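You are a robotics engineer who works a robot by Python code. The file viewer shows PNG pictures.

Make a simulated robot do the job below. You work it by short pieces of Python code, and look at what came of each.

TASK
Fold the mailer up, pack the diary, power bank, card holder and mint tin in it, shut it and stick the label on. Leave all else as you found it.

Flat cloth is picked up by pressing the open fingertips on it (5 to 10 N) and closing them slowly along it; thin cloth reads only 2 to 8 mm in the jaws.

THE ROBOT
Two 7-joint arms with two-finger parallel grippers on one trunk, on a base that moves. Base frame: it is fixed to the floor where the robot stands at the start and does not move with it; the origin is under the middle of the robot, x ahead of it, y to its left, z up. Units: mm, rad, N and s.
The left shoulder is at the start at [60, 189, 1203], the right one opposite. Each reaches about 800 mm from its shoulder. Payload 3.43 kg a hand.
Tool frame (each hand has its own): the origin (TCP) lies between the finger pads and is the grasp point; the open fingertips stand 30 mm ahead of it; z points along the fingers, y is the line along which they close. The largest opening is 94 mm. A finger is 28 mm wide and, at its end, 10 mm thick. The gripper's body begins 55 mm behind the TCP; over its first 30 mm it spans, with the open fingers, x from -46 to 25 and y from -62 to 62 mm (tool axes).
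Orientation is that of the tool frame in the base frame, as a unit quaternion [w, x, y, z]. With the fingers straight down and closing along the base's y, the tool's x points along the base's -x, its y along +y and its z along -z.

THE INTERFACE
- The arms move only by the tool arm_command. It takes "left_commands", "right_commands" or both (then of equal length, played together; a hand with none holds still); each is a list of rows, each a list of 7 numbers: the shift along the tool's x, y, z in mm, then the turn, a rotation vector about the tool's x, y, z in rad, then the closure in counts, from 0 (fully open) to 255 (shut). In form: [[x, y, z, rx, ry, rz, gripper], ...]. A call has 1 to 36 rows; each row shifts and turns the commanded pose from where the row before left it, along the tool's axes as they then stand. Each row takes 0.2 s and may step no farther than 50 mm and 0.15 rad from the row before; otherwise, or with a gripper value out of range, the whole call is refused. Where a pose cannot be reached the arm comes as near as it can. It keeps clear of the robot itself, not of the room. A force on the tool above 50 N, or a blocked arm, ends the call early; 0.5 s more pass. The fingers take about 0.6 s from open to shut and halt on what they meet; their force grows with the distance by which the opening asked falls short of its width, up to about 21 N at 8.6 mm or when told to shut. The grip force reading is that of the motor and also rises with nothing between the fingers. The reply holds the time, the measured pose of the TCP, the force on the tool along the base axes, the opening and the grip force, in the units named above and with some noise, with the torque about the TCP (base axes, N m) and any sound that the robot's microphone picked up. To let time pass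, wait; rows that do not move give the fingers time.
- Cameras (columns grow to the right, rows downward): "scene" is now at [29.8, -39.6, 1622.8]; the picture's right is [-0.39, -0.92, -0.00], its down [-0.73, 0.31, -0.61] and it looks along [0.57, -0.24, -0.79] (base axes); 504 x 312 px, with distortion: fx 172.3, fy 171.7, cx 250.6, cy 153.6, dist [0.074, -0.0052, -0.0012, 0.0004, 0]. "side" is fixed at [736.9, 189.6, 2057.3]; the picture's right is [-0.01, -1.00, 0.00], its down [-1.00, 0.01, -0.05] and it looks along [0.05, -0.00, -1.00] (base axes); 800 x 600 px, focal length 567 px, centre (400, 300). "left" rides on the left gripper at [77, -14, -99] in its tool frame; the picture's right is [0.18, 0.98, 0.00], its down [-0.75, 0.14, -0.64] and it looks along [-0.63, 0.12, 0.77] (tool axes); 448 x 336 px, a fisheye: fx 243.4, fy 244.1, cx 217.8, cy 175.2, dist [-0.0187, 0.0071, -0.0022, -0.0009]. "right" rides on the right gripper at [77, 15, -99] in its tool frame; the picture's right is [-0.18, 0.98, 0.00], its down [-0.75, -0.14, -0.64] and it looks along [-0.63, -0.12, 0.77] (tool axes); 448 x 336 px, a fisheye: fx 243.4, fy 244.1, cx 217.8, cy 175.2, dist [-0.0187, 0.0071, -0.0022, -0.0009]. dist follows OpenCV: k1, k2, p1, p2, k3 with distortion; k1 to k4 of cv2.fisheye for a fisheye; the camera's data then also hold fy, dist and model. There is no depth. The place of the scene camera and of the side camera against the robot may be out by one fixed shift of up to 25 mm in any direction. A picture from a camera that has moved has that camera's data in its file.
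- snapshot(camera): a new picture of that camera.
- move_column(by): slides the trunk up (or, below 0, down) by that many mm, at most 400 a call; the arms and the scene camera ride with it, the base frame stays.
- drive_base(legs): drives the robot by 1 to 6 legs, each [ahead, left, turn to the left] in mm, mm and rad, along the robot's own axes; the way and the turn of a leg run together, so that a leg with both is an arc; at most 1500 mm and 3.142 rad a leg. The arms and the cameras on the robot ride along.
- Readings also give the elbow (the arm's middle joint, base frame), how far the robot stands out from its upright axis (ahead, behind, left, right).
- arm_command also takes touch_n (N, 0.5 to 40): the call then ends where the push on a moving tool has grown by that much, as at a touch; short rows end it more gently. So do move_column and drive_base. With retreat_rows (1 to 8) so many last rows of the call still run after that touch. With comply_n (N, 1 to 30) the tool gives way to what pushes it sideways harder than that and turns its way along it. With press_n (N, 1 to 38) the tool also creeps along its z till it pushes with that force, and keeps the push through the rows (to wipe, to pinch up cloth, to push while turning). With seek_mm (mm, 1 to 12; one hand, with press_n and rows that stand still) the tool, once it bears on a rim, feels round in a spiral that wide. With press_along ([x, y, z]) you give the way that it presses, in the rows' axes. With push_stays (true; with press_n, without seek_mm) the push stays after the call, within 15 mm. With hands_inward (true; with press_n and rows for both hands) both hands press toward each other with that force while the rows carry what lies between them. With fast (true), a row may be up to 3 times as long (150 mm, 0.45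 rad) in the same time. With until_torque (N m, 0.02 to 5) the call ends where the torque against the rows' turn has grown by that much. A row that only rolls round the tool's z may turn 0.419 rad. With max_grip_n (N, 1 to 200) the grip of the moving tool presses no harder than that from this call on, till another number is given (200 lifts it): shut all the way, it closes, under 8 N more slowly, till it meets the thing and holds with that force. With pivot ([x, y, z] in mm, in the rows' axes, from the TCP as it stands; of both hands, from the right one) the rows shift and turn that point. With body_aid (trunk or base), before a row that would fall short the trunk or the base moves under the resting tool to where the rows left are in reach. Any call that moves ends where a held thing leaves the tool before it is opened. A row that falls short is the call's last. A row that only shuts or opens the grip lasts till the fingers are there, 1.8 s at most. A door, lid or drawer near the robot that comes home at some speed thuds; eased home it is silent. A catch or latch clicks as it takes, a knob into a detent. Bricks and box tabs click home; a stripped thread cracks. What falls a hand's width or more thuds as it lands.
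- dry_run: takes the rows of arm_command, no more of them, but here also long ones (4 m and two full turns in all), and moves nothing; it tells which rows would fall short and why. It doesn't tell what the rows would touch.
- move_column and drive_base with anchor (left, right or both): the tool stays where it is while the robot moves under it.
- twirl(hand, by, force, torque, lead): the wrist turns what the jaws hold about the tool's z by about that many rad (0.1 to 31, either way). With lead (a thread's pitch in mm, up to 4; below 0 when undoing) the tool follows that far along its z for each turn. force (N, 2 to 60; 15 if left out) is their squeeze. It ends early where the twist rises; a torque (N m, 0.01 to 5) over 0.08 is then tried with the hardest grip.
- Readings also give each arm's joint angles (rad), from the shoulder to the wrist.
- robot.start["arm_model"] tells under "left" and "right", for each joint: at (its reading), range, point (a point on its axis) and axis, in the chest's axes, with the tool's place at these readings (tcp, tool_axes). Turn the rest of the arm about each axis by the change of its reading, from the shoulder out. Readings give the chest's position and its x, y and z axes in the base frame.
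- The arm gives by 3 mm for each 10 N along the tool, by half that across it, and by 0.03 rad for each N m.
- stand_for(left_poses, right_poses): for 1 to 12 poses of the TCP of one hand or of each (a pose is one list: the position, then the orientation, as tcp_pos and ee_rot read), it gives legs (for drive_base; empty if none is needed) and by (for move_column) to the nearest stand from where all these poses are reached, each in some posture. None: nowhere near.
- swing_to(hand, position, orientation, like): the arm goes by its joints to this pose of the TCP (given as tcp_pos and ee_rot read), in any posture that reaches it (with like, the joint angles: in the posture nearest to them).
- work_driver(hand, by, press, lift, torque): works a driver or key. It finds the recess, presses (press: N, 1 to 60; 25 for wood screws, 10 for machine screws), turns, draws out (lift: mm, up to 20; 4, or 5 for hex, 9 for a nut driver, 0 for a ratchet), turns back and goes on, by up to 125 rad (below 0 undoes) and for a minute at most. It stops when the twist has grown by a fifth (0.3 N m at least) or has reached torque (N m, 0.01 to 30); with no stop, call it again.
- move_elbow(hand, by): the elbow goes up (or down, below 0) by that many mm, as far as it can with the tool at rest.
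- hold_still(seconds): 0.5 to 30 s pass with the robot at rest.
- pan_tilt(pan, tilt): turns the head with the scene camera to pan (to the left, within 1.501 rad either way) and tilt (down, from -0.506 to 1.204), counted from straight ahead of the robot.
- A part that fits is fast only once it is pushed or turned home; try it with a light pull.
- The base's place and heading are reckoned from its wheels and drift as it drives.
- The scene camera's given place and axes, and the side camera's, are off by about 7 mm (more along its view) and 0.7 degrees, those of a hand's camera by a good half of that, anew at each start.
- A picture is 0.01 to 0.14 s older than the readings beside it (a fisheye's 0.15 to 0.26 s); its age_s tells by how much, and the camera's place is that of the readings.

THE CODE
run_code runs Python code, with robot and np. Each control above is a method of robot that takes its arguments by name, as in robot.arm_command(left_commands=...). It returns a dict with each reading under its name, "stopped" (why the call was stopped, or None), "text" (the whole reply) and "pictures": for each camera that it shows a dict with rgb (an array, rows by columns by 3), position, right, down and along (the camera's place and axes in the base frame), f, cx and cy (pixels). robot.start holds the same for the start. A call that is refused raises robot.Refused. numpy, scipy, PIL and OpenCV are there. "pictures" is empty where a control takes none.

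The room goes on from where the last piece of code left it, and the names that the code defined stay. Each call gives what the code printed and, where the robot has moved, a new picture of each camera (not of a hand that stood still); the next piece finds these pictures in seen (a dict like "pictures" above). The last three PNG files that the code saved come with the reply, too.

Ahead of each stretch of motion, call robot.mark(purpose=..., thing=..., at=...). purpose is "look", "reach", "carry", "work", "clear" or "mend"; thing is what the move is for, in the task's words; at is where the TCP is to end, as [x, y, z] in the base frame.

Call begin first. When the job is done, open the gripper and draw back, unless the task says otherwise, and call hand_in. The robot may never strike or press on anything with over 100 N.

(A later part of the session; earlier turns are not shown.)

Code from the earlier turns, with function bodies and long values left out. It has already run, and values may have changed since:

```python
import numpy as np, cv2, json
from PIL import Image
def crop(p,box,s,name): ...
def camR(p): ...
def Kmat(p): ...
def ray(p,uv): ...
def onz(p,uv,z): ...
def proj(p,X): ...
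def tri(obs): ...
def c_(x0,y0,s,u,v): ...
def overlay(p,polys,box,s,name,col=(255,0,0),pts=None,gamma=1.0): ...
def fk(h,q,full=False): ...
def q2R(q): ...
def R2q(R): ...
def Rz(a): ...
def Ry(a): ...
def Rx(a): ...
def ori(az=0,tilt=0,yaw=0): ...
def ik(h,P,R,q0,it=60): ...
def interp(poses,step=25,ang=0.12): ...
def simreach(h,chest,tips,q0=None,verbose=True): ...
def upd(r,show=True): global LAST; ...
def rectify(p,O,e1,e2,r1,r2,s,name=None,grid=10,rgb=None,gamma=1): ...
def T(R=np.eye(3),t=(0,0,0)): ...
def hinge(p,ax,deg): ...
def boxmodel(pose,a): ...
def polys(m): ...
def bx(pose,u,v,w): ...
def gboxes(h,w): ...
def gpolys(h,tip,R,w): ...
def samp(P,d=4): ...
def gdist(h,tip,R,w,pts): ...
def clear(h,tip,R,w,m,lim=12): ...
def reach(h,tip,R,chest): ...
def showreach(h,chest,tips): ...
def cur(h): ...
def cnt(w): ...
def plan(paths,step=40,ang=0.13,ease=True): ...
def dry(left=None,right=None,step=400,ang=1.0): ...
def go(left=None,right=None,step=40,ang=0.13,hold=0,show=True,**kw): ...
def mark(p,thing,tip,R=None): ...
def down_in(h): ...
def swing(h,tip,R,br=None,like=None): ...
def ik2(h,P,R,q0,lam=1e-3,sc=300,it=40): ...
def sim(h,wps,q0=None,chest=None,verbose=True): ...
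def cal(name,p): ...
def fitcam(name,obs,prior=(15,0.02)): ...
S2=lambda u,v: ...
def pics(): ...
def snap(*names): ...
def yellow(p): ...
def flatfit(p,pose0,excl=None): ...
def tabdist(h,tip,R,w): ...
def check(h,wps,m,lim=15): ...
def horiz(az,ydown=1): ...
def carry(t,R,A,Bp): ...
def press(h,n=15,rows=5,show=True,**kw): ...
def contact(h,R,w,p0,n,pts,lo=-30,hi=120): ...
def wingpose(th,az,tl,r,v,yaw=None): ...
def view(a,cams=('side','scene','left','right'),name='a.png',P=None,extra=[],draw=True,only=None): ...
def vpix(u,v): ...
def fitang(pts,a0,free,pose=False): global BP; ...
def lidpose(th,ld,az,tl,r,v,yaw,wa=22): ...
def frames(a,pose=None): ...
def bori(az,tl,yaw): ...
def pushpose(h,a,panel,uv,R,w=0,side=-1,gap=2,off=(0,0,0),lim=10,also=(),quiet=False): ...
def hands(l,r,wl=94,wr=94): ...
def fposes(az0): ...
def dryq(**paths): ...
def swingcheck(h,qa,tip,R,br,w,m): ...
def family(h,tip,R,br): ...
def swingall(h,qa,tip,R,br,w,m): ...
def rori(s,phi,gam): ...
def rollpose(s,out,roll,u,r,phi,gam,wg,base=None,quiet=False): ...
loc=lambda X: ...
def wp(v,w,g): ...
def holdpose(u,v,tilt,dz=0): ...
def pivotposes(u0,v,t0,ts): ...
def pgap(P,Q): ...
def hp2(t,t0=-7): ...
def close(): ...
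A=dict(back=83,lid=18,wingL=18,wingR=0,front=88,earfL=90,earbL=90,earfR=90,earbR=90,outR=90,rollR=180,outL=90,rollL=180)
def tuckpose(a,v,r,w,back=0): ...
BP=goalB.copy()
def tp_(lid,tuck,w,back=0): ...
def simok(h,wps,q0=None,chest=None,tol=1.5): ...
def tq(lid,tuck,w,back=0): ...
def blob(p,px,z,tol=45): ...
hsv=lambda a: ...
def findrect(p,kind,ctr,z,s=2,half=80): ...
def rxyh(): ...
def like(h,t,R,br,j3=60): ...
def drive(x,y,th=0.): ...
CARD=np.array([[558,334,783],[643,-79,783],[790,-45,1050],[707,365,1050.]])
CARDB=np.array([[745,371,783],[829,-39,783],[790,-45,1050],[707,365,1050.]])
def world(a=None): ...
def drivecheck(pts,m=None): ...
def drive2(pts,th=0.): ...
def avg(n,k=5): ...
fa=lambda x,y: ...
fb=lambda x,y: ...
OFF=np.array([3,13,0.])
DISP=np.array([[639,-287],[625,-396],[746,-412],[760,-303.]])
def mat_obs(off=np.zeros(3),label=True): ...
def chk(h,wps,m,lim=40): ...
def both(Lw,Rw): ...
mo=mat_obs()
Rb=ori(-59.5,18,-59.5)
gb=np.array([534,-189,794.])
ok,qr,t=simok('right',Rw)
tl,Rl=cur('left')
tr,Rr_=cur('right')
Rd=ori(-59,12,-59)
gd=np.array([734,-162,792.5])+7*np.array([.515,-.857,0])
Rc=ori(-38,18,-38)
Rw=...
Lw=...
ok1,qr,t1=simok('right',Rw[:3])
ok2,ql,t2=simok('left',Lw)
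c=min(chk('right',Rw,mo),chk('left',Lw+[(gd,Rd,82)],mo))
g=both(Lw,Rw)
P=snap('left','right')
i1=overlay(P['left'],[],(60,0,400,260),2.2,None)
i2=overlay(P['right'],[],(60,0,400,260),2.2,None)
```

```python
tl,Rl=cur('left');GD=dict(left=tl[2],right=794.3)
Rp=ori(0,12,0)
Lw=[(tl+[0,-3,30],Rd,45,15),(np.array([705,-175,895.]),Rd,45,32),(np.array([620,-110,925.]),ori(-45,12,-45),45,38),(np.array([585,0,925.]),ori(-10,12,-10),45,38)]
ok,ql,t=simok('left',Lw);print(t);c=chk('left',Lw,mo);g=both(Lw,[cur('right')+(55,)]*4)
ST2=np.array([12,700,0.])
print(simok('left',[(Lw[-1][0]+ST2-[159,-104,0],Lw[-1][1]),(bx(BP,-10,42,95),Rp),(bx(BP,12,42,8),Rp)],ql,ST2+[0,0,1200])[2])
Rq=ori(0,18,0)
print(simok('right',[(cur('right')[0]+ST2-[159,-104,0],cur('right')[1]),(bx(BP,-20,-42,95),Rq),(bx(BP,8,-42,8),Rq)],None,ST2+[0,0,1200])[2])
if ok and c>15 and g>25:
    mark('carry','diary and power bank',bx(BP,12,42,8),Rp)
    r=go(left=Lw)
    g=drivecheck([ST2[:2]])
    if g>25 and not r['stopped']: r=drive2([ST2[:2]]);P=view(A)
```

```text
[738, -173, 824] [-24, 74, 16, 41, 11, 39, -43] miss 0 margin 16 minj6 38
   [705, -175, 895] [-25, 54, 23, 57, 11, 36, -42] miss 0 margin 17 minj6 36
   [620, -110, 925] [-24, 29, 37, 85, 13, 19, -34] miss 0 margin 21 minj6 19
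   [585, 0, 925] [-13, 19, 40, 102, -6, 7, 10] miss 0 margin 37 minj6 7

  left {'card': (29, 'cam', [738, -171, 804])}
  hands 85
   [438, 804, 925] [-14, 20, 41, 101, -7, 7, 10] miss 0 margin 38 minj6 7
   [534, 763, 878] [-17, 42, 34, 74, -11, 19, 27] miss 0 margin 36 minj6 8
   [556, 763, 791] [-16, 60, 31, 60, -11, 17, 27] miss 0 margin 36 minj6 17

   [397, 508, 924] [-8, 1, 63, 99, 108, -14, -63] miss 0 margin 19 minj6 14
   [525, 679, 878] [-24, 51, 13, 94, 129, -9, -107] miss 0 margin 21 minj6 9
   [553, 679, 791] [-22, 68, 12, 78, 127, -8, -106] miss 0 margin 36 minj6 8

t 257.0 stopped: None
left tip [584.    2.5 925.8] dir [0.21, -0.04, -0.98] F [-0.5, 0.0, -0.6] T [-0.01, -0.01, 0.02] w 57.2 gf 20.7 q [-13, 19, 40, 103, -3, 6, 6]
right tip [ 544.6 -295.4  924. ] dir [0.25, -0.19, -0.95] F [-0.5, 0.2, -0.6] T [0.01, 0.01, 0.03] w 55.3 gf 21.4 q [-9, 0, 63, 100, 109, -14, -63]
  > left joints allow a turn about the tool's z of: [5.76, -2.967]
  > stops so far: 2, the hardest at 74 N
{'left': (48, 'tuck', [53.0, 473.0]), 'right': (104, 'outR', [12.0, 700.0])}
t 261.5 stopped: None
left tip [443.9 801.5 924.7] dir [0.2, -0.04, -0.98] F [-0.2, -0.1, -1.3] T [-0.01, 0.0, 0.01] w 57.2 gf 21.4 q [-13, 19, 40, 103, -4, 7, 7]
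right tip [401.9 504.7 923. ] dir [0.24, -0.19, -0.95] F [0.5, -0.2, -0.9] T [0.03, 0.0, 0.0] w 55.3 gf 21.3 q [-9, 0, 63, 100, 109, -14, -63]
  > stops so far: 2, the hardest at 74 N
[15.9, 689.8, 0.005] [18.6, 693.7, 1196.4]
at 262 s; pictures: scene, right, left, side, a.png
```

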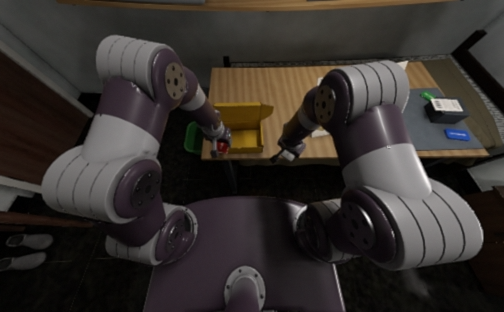

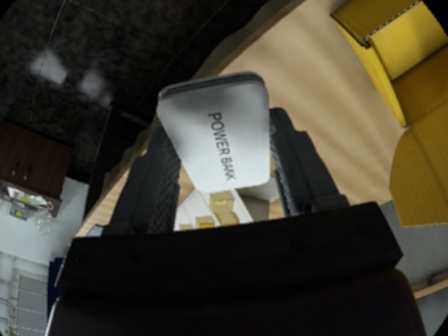

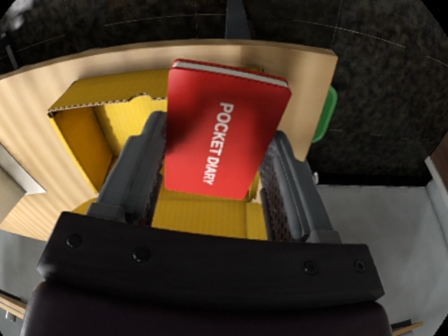

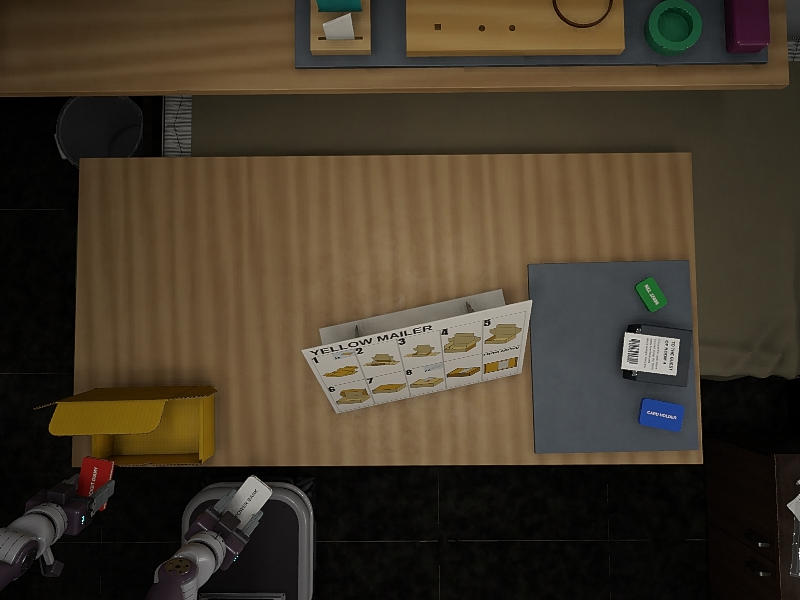

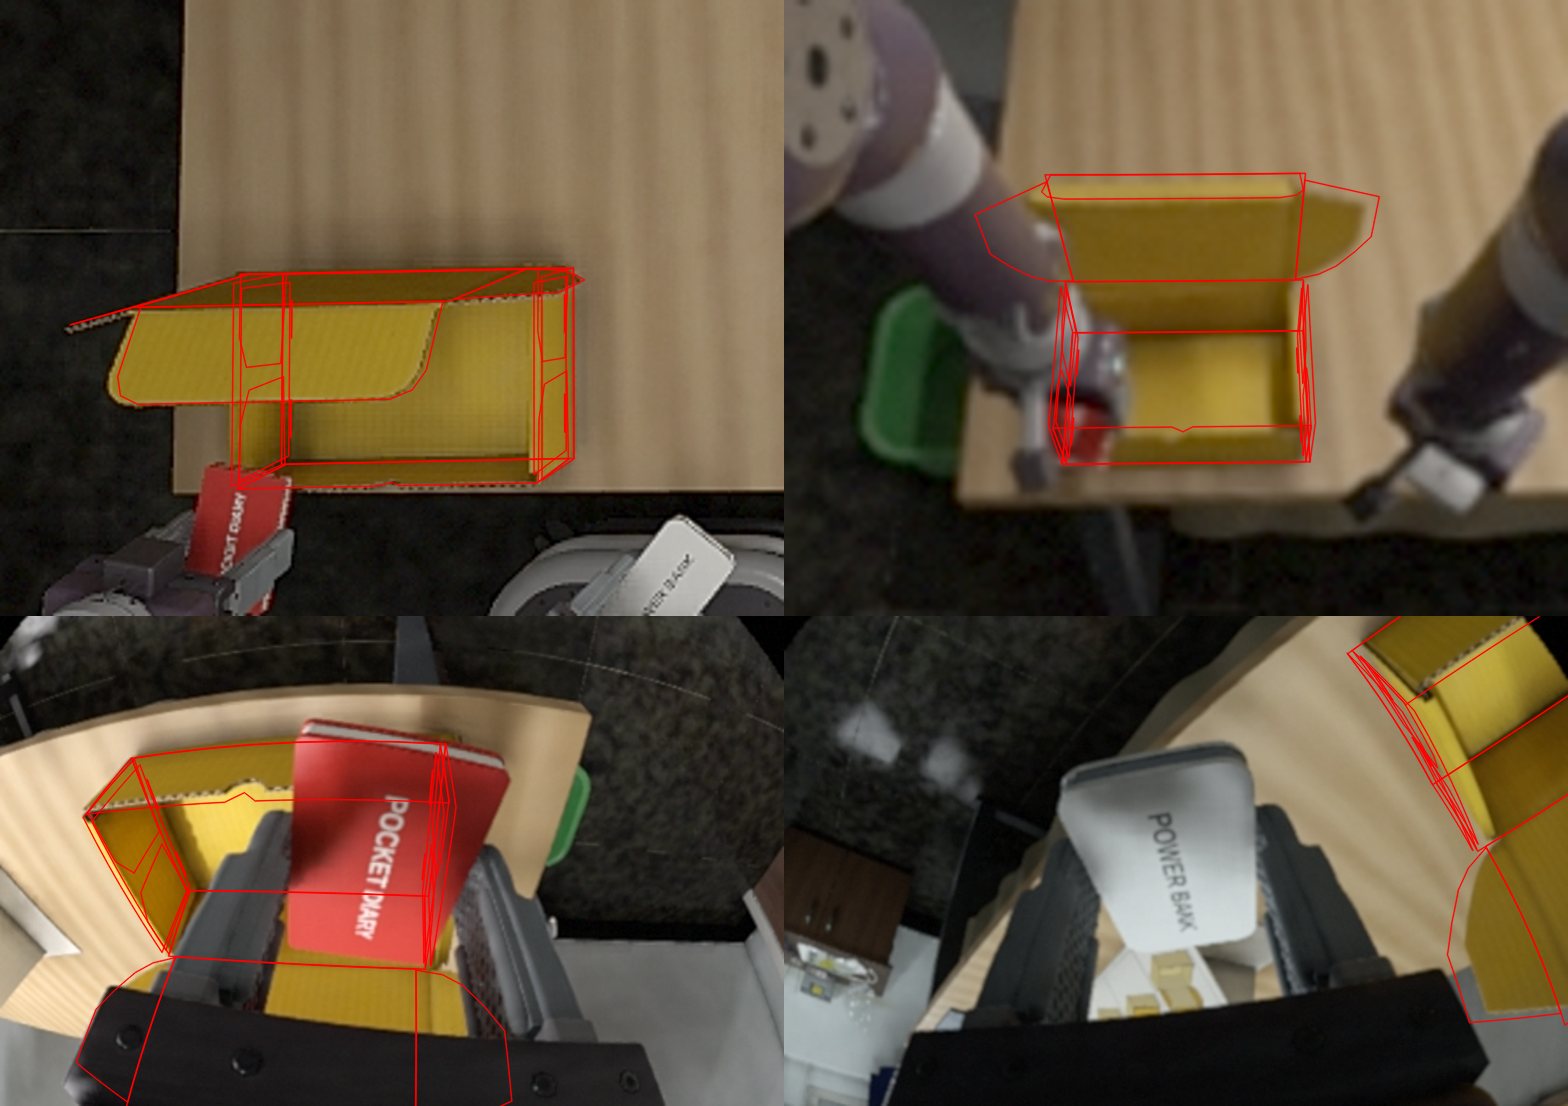

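```python
BPs=np.array(BP,float)   # box pose in the side camera's frame
a=fitang([('floor',0,143,753),('back',3,177,955),('back',2,446,965),('floor',0,1366,646),('back',3,1496,840),('wingR',5,1481,1008),('floor',0,1301,464),('wingR',5,1366,203),('front',6,99,811),('front',6,1428,686)],A,[],pose=True)
_cal0=cal
SX=dict(R=np.eye(3),t=np.zeros(3))
def setside(Pside,Probot):
    Rd=Rz(Probot[3]-Pside[3]);SX.update(R=Rd,t=np.array(Probot[:3])-Rd@np.array(Pside[:3]))
def cal(n,p):
    q=dict(_cal0(n,p))
    if n=='side':
        q['position']=SX['R']@np.array(q['position'],float)+SX['t']
        for k in('right','down','along'): q[k]=SX['R']@np.array(q[k],float)
    return q
setside(BPs,BP);P=view(A)
```

```text
{} pose [541.2 735.  783.    0.9] res [0.9 3.7 1.8 5.4 3.3 6.  2.6 3.1 1.1 2.5]
at 262 s; pictures: a.png
```

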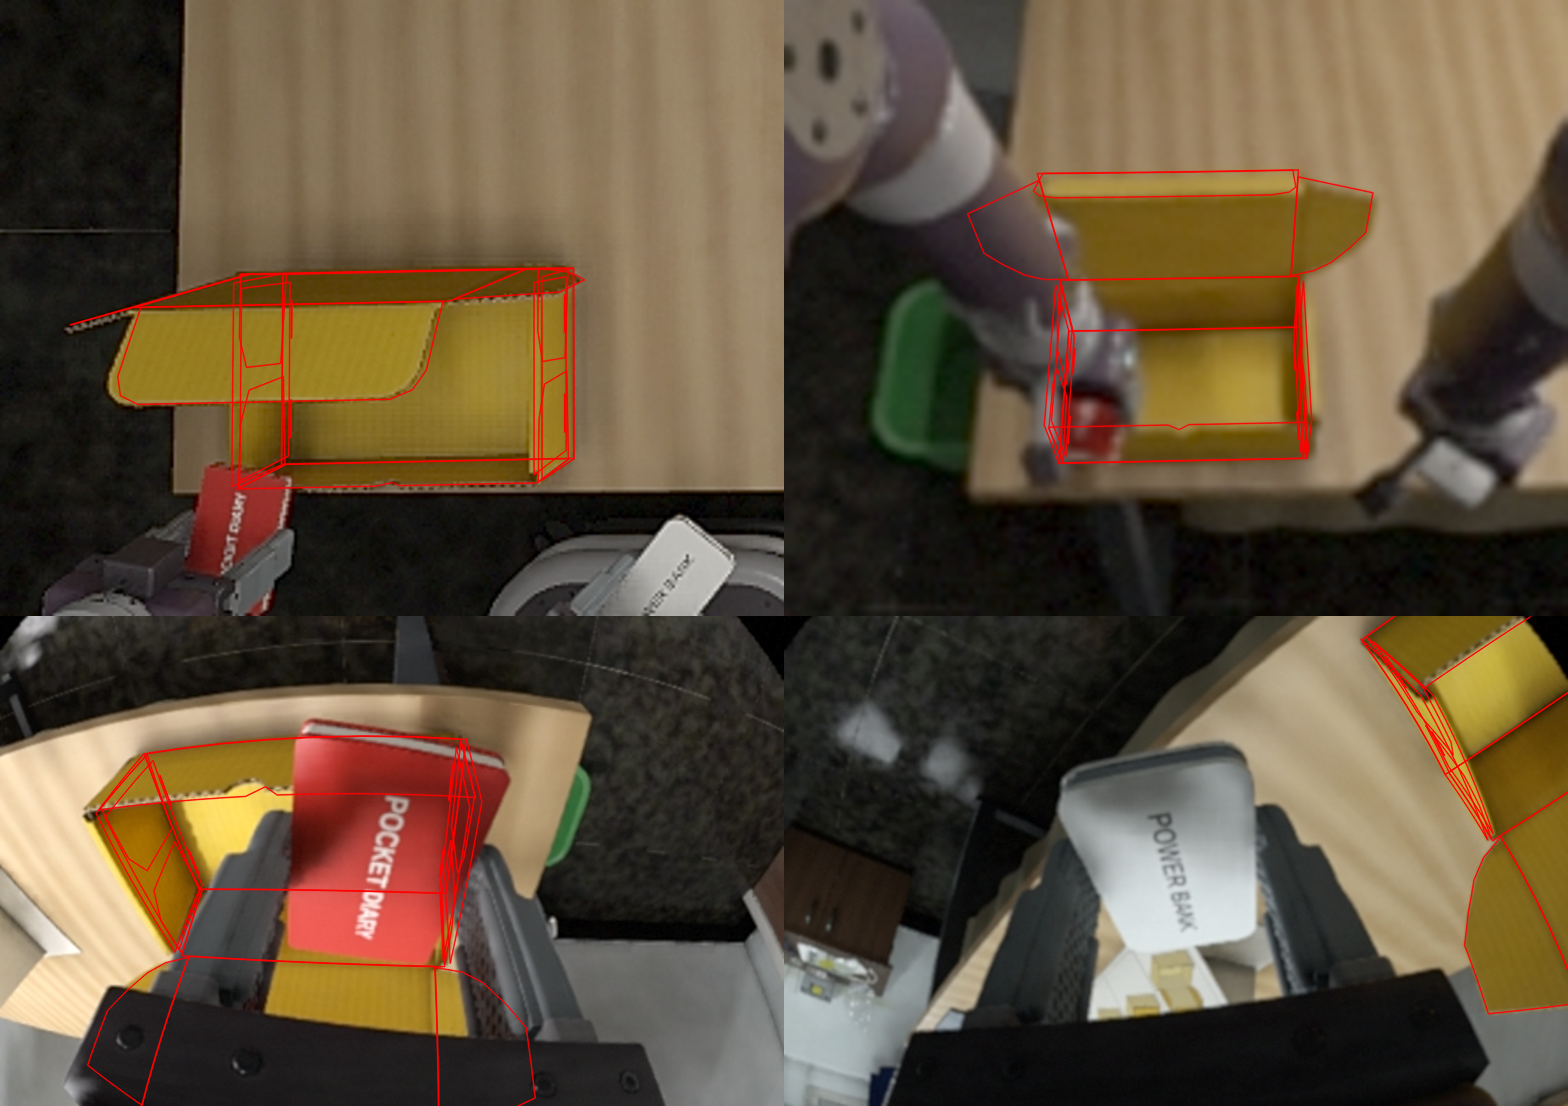

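```python
BP[1]=732;BP[3]=0.7;setside(BPs,BP);m1=boxmodel(BP,A)
Rp=bori(0,13,0);Rq=bori(0,18,0);pl=bx(BP,12,42,9.5)
Lw=[(bx(BP,-45,48,125),Rp,45,35),(bx(BP,-10,42,100),Rp,45,28),(bx(BP,6,42,42),Rp,45,25),(pl+[0,0,6],Rp,45,14)]
Rwait=(bx(BP,-75,-150,135),bori(-12,18,-12),44)
tr,Rr_=cur('right');Rw=[(tr+(Rwait[0]-tr)*f,ori(-38+26*f,18,-38+26*f),44) for f in(.35,.65,.9,1)]
ok1,ql,t1=simok('left',Lw);ok2,qr,t2=simok('right',Rw);print(t1,t2)
c=min(chk('left',[w[:2]+(60,) for w in Lw],{k:v for k,v in m1.items() if k!='floor'},25),chk('right',Rw,m1,25));g=both(Lw,Rw)
if ok1 and ok2 and c>7 and g>25:
    mark('carry','diary, into the mailer',pl,Rp)
    r=go(left=Lw,right=Rw,show=False)
    if not r['stopped']: r=go(left=[(pl+[0,0,-3],Rp,45,2.5)],touch_n=3.5,hold=2)
    print(loc(cur('left')[0]));P=view(A,cams=('side','left'))
```

```text
[496, 779, 908] [-16, 27, 41, 86, -16, 14, 32] miss 0 margin 38 minj6 7
   [531, 774, 883] [-15, 37, 37, 78, -13, 16, 29] miss 0 margin 39 minj6 14
   [547, 774, 825] [-15, 49, 37, 69, -14, 14, 29] miss 0 margin 39 minj6 14
   [553, 774, 798] [-15, 54, 36, 64, -15, 14, 29] miss 0 margin 41 minj6 14
    [425, 531, 921] [-12, 6, 58, 98, 108, -12, -69] miss 0 margin 19 minj6 12
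   [445, 554, 920] [-14, 12, 53, 97, 108, -11, -74] miss 0 margin 26 minj6 11
   [461, 573, 918] [-15, 18, 46, 98, 108, -9, -80] miss 0 margin 32 minj6 9
   [468, 581, 918] [-16, 20, 43, 98, 108, -9, -82] miss 0 margin 37 minj6 9

  left {'tuck': (13, 'body2', [534, 774, 871]), 'inL': (22, 'fin+', [547, 774, 825]), 'earfL': (25, 'fin+', [553, 774, 798]), 'earbL': (25, 'fin+', [553, 774, 798])}
  right {}
  hands 91
t 265.1 stopped: None
left tip [552.8 773.9 790.6] dir [0.23, 0.0, -0.97] F [-0.4, -0.2, -1.0] T [0.01, 0.0, -0.03] w 57.2 gf 21.3 q [-15, 54, 37, 64, -17, 13, 31]
right tip [468.5 581.4 918.5] dir [0.3, -0.07, -0.95] F [-0.1, 0.8, -0.8] T [-0.01, 0.03, -0.01] w 55.3 gf 20.9 q [-16, 20, 43, 99, 107, -9, -80]
  > left joints allow a turn about the tool's z of: [3.665, -2.618]
  > stops so far: 2, the hardest at 74 N
[12.1 41.8  7.6]
at 265 s; pictures: scene, right, left, side, a.png
```

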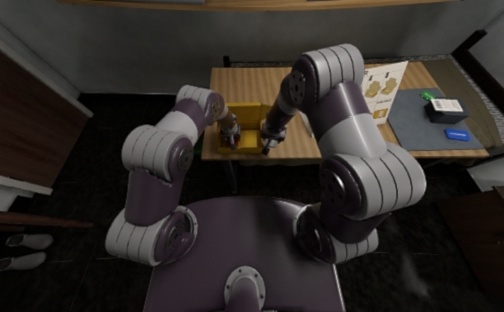

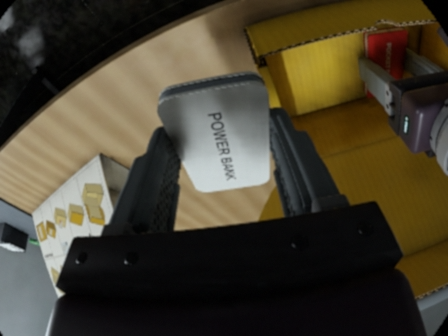

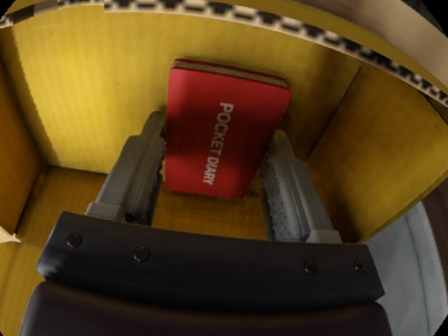

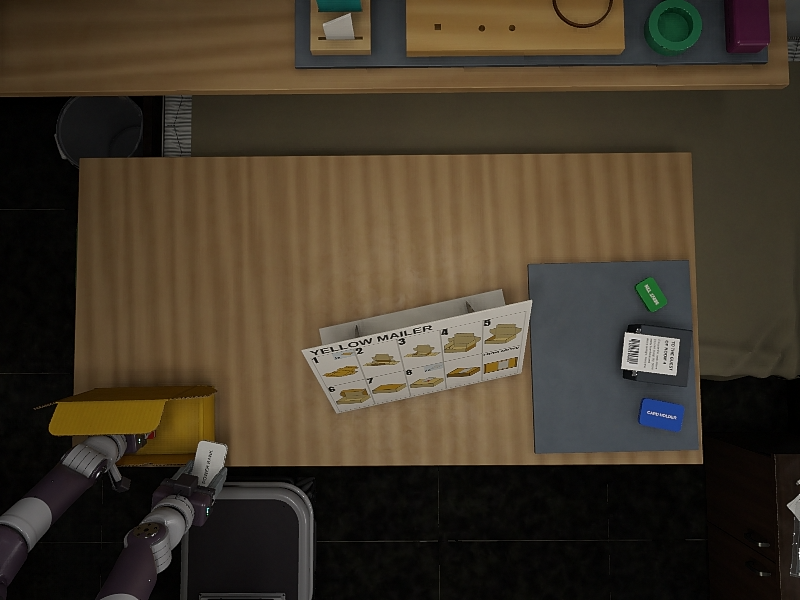

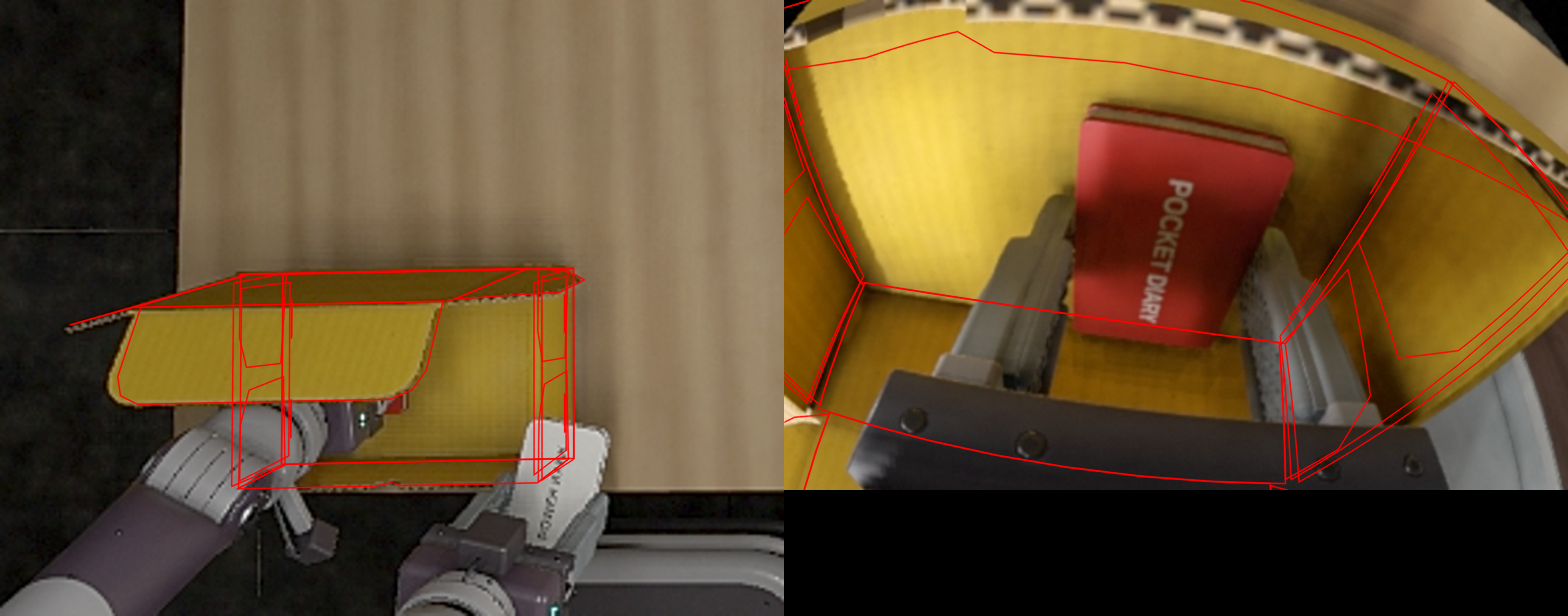

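```python
tl,Rl=cur('left');tr,Rr_=cur('right');B=np.r_[rxyh()[:2],0]
CLp=(B+[430,150,940],ori(-50,10,-50),80)
pr=bx(BP,9,-42,7.5)
Lw=[(tl+[0,0,-2],Rp,45,2),(tl+[0,0,-2],Rp,69),(bx(BP,4,42,42),Rp,69,20),(bx(BP,-14,44,102),Rp,72,30),(bx(BP,-60,85,140),bori(-20,11,-20),80,35),CLp,CLp,CLp]
Rh=(tr,Rr_,44)
Rw=[Rh,Rh,Rh,Rh,(bx(BP,-55,-100,128),bori(-5,18,-5),44,30),(bx(BP,-16,-44,102),Rq,44,28),(bx(BP,1,-42,42),Rq,44,25),(pr+[0,0,5],Rq,44,14)]
ok1,ql,t1=simok('left',Lw[1:6]);ok2,qr,t2=simok('right',Rw[4:]);print(t1,t2)
nf={k:v for k,v in m1.items() if k!='floor'}
c=min(chk('left',Lw,nf,20),chk('right',[w[:2]+(58,) for w in Rw],nf,20));g=both(Lw,Rw)
if ok1 and ok2 and c>7 and g>20:
    mark('carry','power bank, into the mailer',pr,Rq)
    r=go(left=Lw,right=Rw,show=False)
    if not r['stopped']: r=go(right=[(pr+[0,0,-3],Rq,44,2.5)],touch_n=4,hold=2)
    print(loc(cur('right')[0]));P=view(A,cams=('scene','right'))
```

```text
[553, 774, 789] [-15, 56, 36, 63, -16, 13, 30] miss 0 margin 42 minj6 13
   [545, 774, 825] [-15, 48, 37, 69, -15, 14, 30] miss 0 margin 41 minj6 13
   [527, 776, 885] [-15, 35, 38, 79, -14, 15, 29] miss 0 margin 40 minj6 14
   [480, 816, 923] [-8, 23, 39, 94, 9, 14, -19] miss 0 margin 40 minj6 13
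   [446, 840, 940] [-2, 13, 47, 94, 21, 21, -67] miss 0 margin 31 minj6 14
    [487, 631, 911] [-21, 31, 30, 99, 111, -8, -87] miss 0 margin 40 minj6 8
   [526, 688, 885] [-26, 52, 8, 98, 129, -10, -105] miss 0 margin 34 minj6 8
   [543, 690, 825] [-25, 61, 11, 86, 123, -9, -100] miss 0 margin 34 minj6 9
   [551, 690, 796] [-25, 67, 11, 81, 123, -8, -100] miss 0 margin 37 minj6 8

  left {'tuck': (16, 'body2', [533, 775, 865]), 'inL': (12, 'body', [553, 774, 789]), 'earfL': (17, 'body', [553, 774, 789]), 'outL': (16, 'body', [553, 774, 789])}
  right {}
  hands 42
t 271.5 stopped: stopped in row 5 (right hand): the force on the tool changed by as much as was asked; the commanded pose now lies on the row's line, as far along as the tool got
left tip [446.8 841.6 940.8] dir [0.1, -0.13, -0.99] F [-0.5, -0.1, -0.8] T [0.0, -0.02, 0.01] w 80.2 gf 0.1 q [-2, 13, 47, 93, 21, 21, -68]
right tip [551.8 688.3 786.8] dir [0.3, 0.0, -0.95] F [0.8, 0.1, 0.0] T [0.01, -0.05, -0.03] w 55.3 gf 21.0 q [-24, 70, 7, 82, 121, -8, -98]
  > right joints allow a turn about the tool's z of: [5.411, -1.396]
  > stops so far: 2, the hardest at 74 N
  > stopped in row 5 (right hand): the force on the tool changed by as much as was asked; the commanded pose now lies on the row's line, as far along as the tool got
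[ 10.1 -43.8   3.8]
at 272 s; pictures: scene, right, left, side, a.png
```

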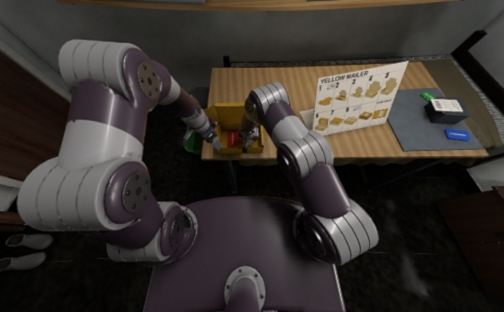

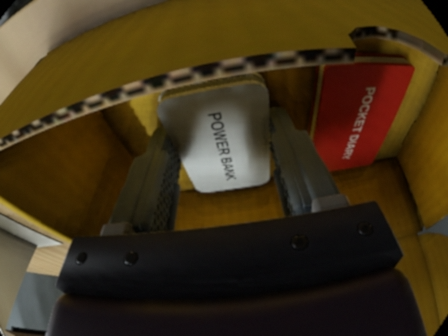

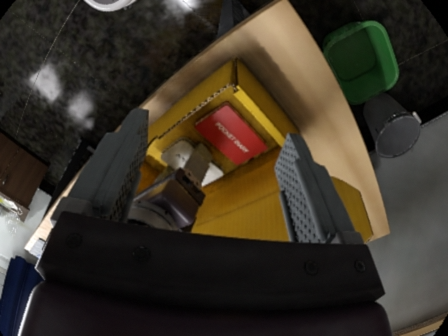

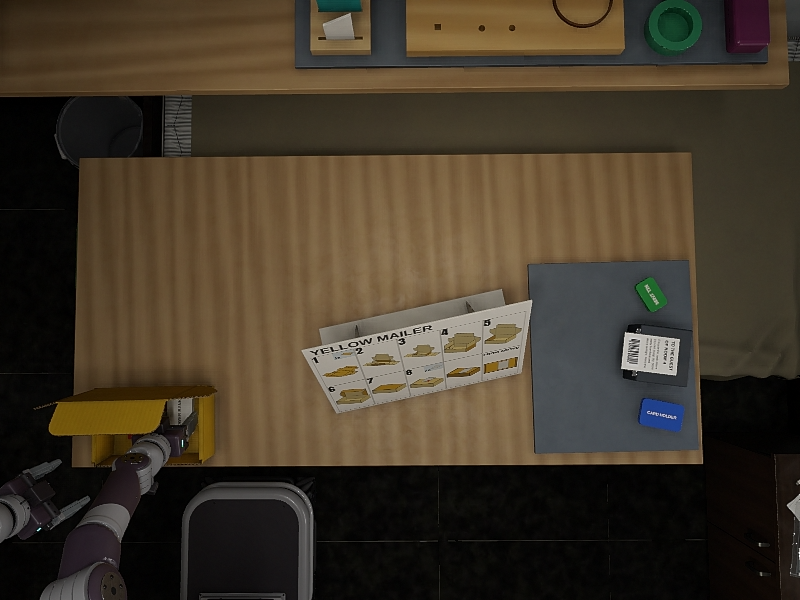

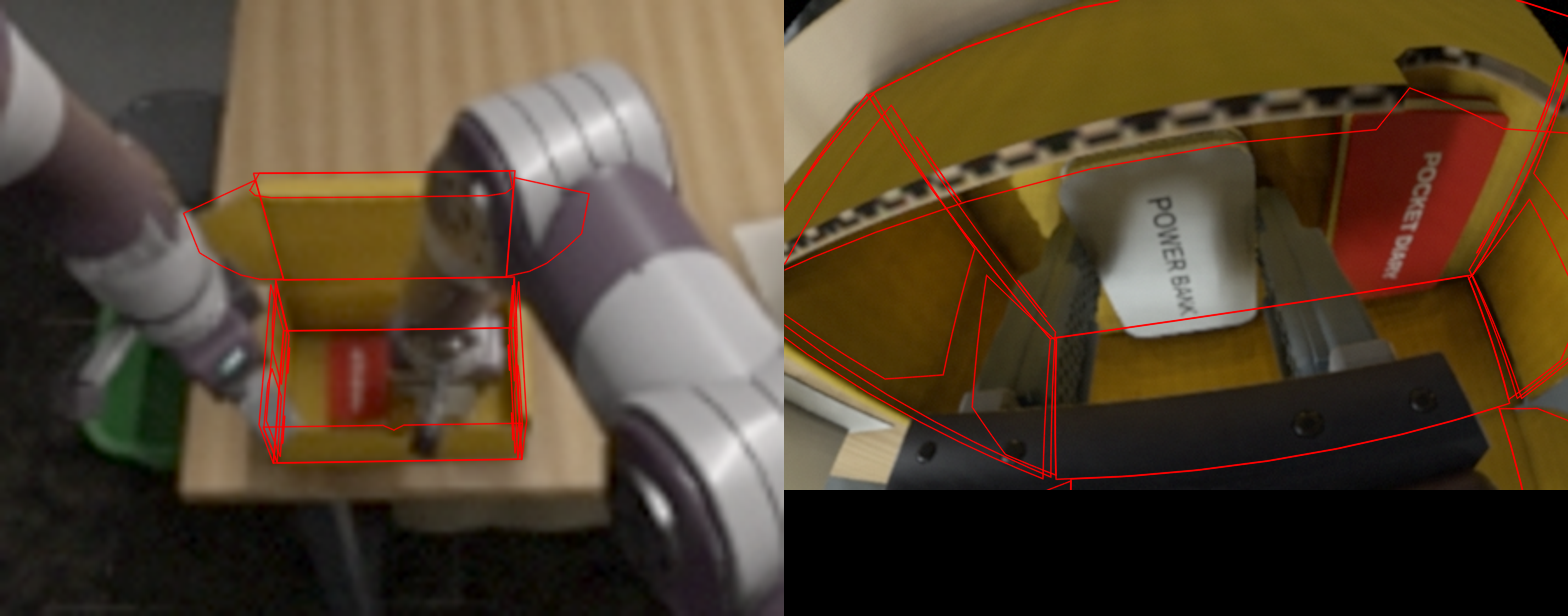

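```python
tr,Rr_=cur('right')
Rw=[(tr,Rq,67),(bx(BP,0,-43,40),Rq,67,20),(bx(BP,-22,-46,105),Rq,70,30),(bx(BP,-60,-75,140),Rq,70,35)]
ok,qr,t=simok('right',Rw);c=chk('right',Rw,nf,20)
Rt=ori(30,12,30);CRp=B+[440,-160,965]
swingall('right',qr,CRp,Rt,'in',70,m1)
ST3=np.array([175,-245,0.]);ch3=ST3+[0,0,1198];gt=np.array([818,-349,795.]);gh=np.array([549,-364,795.]);Rhd=ori(-101.5,13,-101.5)
for q in (like('right',CRp,Rt,'in',50),like('right',CRp,Rt,'in',10)):
    print(simok('right',[(CRp-B+ST3,Rt),(gt+[-15,-8,130],Rt),(gt,Rt)],q,ch3)[2])
print(simok('left',[(cur('left')[0]-B+ST3,cur('left')[1]),(gh+[0,20,110],Rhd),(gh,Rhd)],None,ch3)[2])
mo=mat_obs();print(clear('right',gt,Rt,68,mo,40),clear('left',gh,Rhd,80,mo,40))
if ok and c>5:
    mark('clear','power bank',Rw[-1][0],Rq);r=go(right=Rw)
```

```text
right {'earfR': (10, 'body', [552, 688, 787]), 'earbR': (19, 'fin-', [552, 688, 787]), 'outR': (10, 'body', [552, 688, 787]), 'inR': (6, 'body', [552, 688, 787])}
[  0 -17  92  59  10  36 -38] [ 61  45  38  39  45  52  62  74  88 105 122]
[  0  -7  73  75  13  28 -41] [ 61  48  42  42  47  55  65  76  90 106 122]
[  0   6  51  92  17  20 -46] [ 61  51  46  46  50  57  67  78  92 107 122]
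[  0  33   3 123  32  11 -62] [ 61  54  51  51  54  61  69  80  94 108 122]
   [615, -405, 965] [0, 7, 51, 92, 17, 21, -45] miss 0 margin 25 minj6 21
   [803, -357, 925] [-6, 54, 26, 47, 7, 43, -29] miss 0 margin 12 minj6 21
   [818, -349, 795] [-6, 83, 16, 29, 7, 42, -29] miss 0 margin 12 minj6 41

   [615, -405, 965] [0, 34, 3, 123, 31, 12, -60] miss 0 margin 24 minj6 12
   [803, -357, 925] [-6, 70, -11, 72, 8, 38, -30] miss 0 margin 15 minj6 12
   [818, -349, 795] [-6, 93, -11, 50, 8, 37, -30] miss 0 margin 15 minj6 36

   [606, -93, 941] [-1, 14, 47, 92, 21, 22, -68] miss 0 margin 32 minj6 22
   [549, -344, 905] [-36, 27, 47, 75, 26, 28, -88] miss 0 margin 27 minj6 21
   [549, -364, 795] [-38, 47, 48, 60, 33, 22, -93] miss 0 margin 28 minj6 22

['disptop/fin+ 11', 'disp1/cam 31', 'disp2/fin+ 11', 'disp3/body 18', 'label/body 18'] ['disptop/body 20', 'disp0/body 20', 'disp1/fin+ 27', 'label/body 37']
t 273.7 stopped: None
left tip [447.4 841.9 940.2] dir [0.1, -0.13, -0.99] F [-0.3, -0.1, 0.1] T [0.0, 0.01, -0.04] w 80.2 gf 0.1 q [-2, 14, 47, 93, 21, 21, -68]
right tip [480.8 656.7 923.6] dir [0.3, 0.01, -0.95] F [0.5, -0.5, 0.1] T [0.02, 0.03, -0.02] w 70.5 gf 0.1 q [-24, 36, 18, 107, 110, -7, -88]
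  > right joints allow a turn about the tool's z of: [5.411, -1.745]
  > stops so far: 2, the hardest at 74 N
at 274 s; pictures: scene, right, side
```

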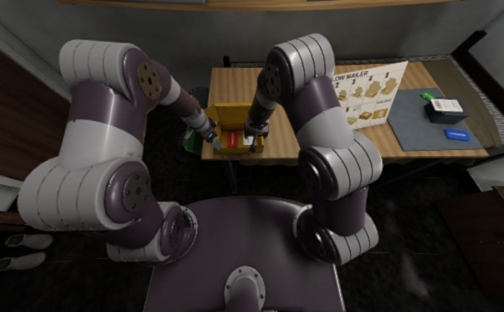

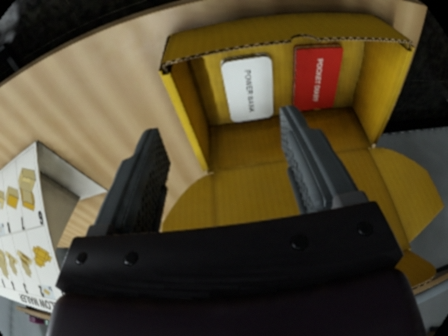

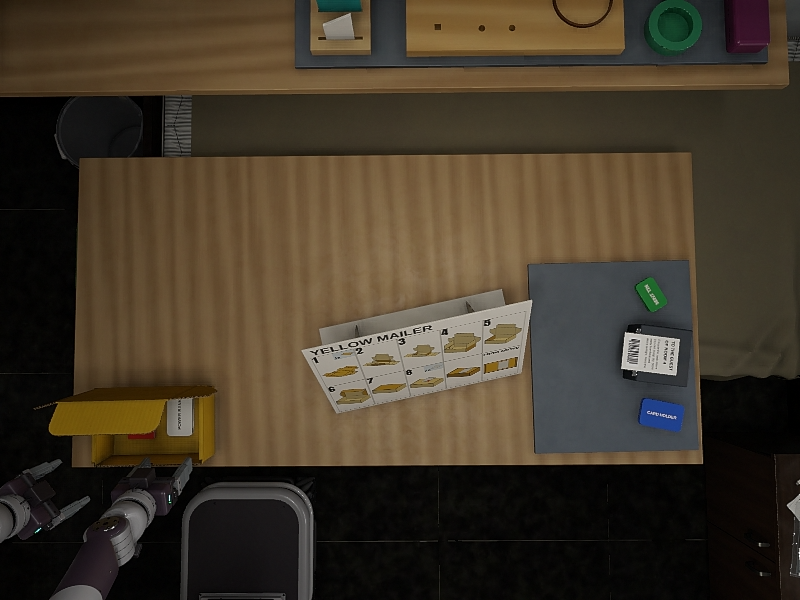

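```python
mark('reach','mint tin',gt,Rt)
swing('right',CRp,Rt,like=like('right',CRp,Rt,'in',50))
W_=world();W_['card']=CARD+[0,12,0];W_['cardb']=CARDB+[0,12,0]
g=drivecheck([ST3[:2]],W_)
ok,_,t=simok('right',[(CRp-B+ST3,Rt),(gt+[-15,-8,130],Rt),(gt,Rt)],None,ch3);print(t)
if g>25 and ok:
    mark('reach','card holder',gh,Rhd);r=drive2([ST3[:2]])
    L1,R1,S1,C1=avg('left'),avg('right'),avg('side',3),avg('scene',3)
    crop(L1,(0,0,448,260),3.4,'a.png');crop(R1,(0,0,448,260),3.4,'b.png')
```

```text
t 275.9 stopped: None
left tip [446.8 841.  940. ] dir [0.1, -0.13, -0.99] F [0.1, -0.3, 0.2] T [-0.02, 0.02, 0.02] w 80.2 gf 0.0 q [-2, 13, 47, 93, 21, 21, -67]
right tip [455.  530.2 965.3] dir [0.18, 0.1, -0.98] F [-0.1, 0.4, -0.1] T [0.0, 0.03, -0.01] w 70.5 gf 0.1 q [0, 32, 3, 124, 31, 11, -60]
  > stops so far: 2, the hardest at 74 N
{'left': (10, 'tuck', [50.0, 487.0]), 'right': (122, 'outR', [16.0, 690.0])}
   [615, -405, 965] [0, 34, 3, 122, 31, 12, -59] miss 0 margin 25 minj6 12
   [803, -357, 925] [-6, 70, -11, 72, 8, 38, -30] miss 0 margin 15 minj6 12
   [818, -349, 795] [-6, 93, -11, 50, 8, 37, -30] miss 0 margin 15 minj6 36
at 276 s; pictures: scene, right, side
```

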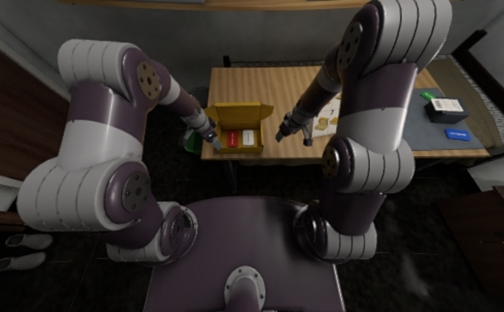

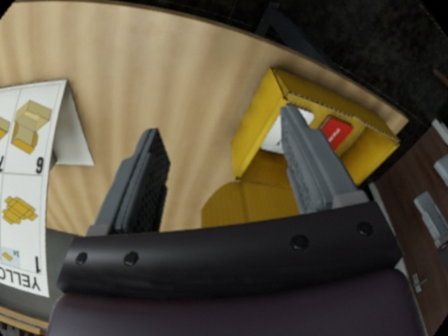

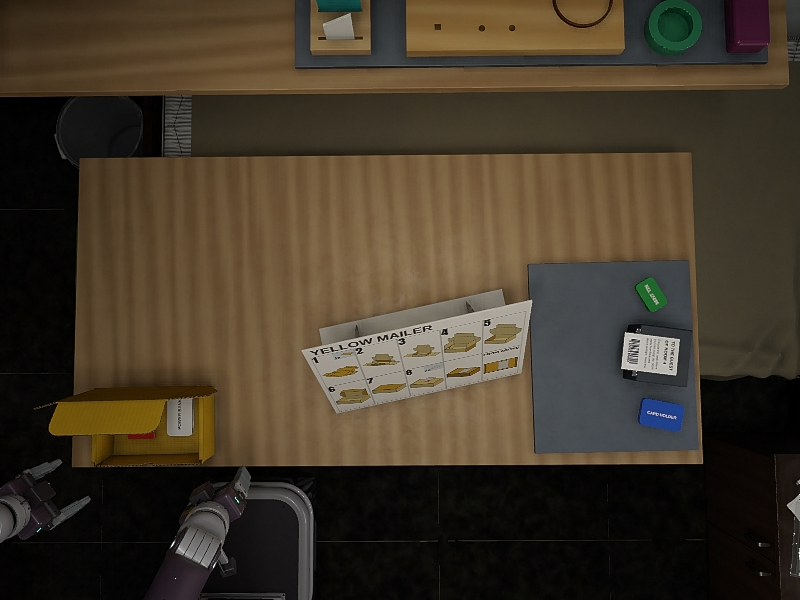

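```python
ST3=np.array([180,-245,0.]);path=[(16,420),ST3[:2]]
g=drivecheck(path,W_)
if g>25:
    mark('reach','card holder',gh,Rhd);r=drive2(path)
    L1,R1,S1,C1=avg('left'),avg('right'),avg('side',3),avg('scene',3)
    crop(L1,(0,0,448,260),3.4,'a.png');crop(R1,(0,0,448,260),3.4,'b.png')
```

```text
{'left': (42, 'tuck', [16.0, 645.0]), 'right': (122, 'outR', [16.0, 690.0])}
t 281.4 stopped: None
left tip [610.3 -93.4 939.8] dir [0.1, -0.13, -0.99] F [0.4, 0.5, 0.2] T [-0.05, -0.03, 0.0] w 80.2 gf 0.0 q [-2, 13, 47, 93, 21, 21, -67]
right tip [ 621.8 -404.8  965.4] dir [0.18, 0.1, -0.98] F [0.1, 0.0, -0.1] T [-0.01, -0.03, -0.01] w 70.5 gf 0.1 q [0, 32, 4, 124, 32, 11, -61]
  > stops so far: 2, the hardest at 74 N
[184.0, -244.2, 0.01] [185.0, -241.1, 1195.8]
at 281 s; pictures: scene, right, left, side, a.png, b.png
```

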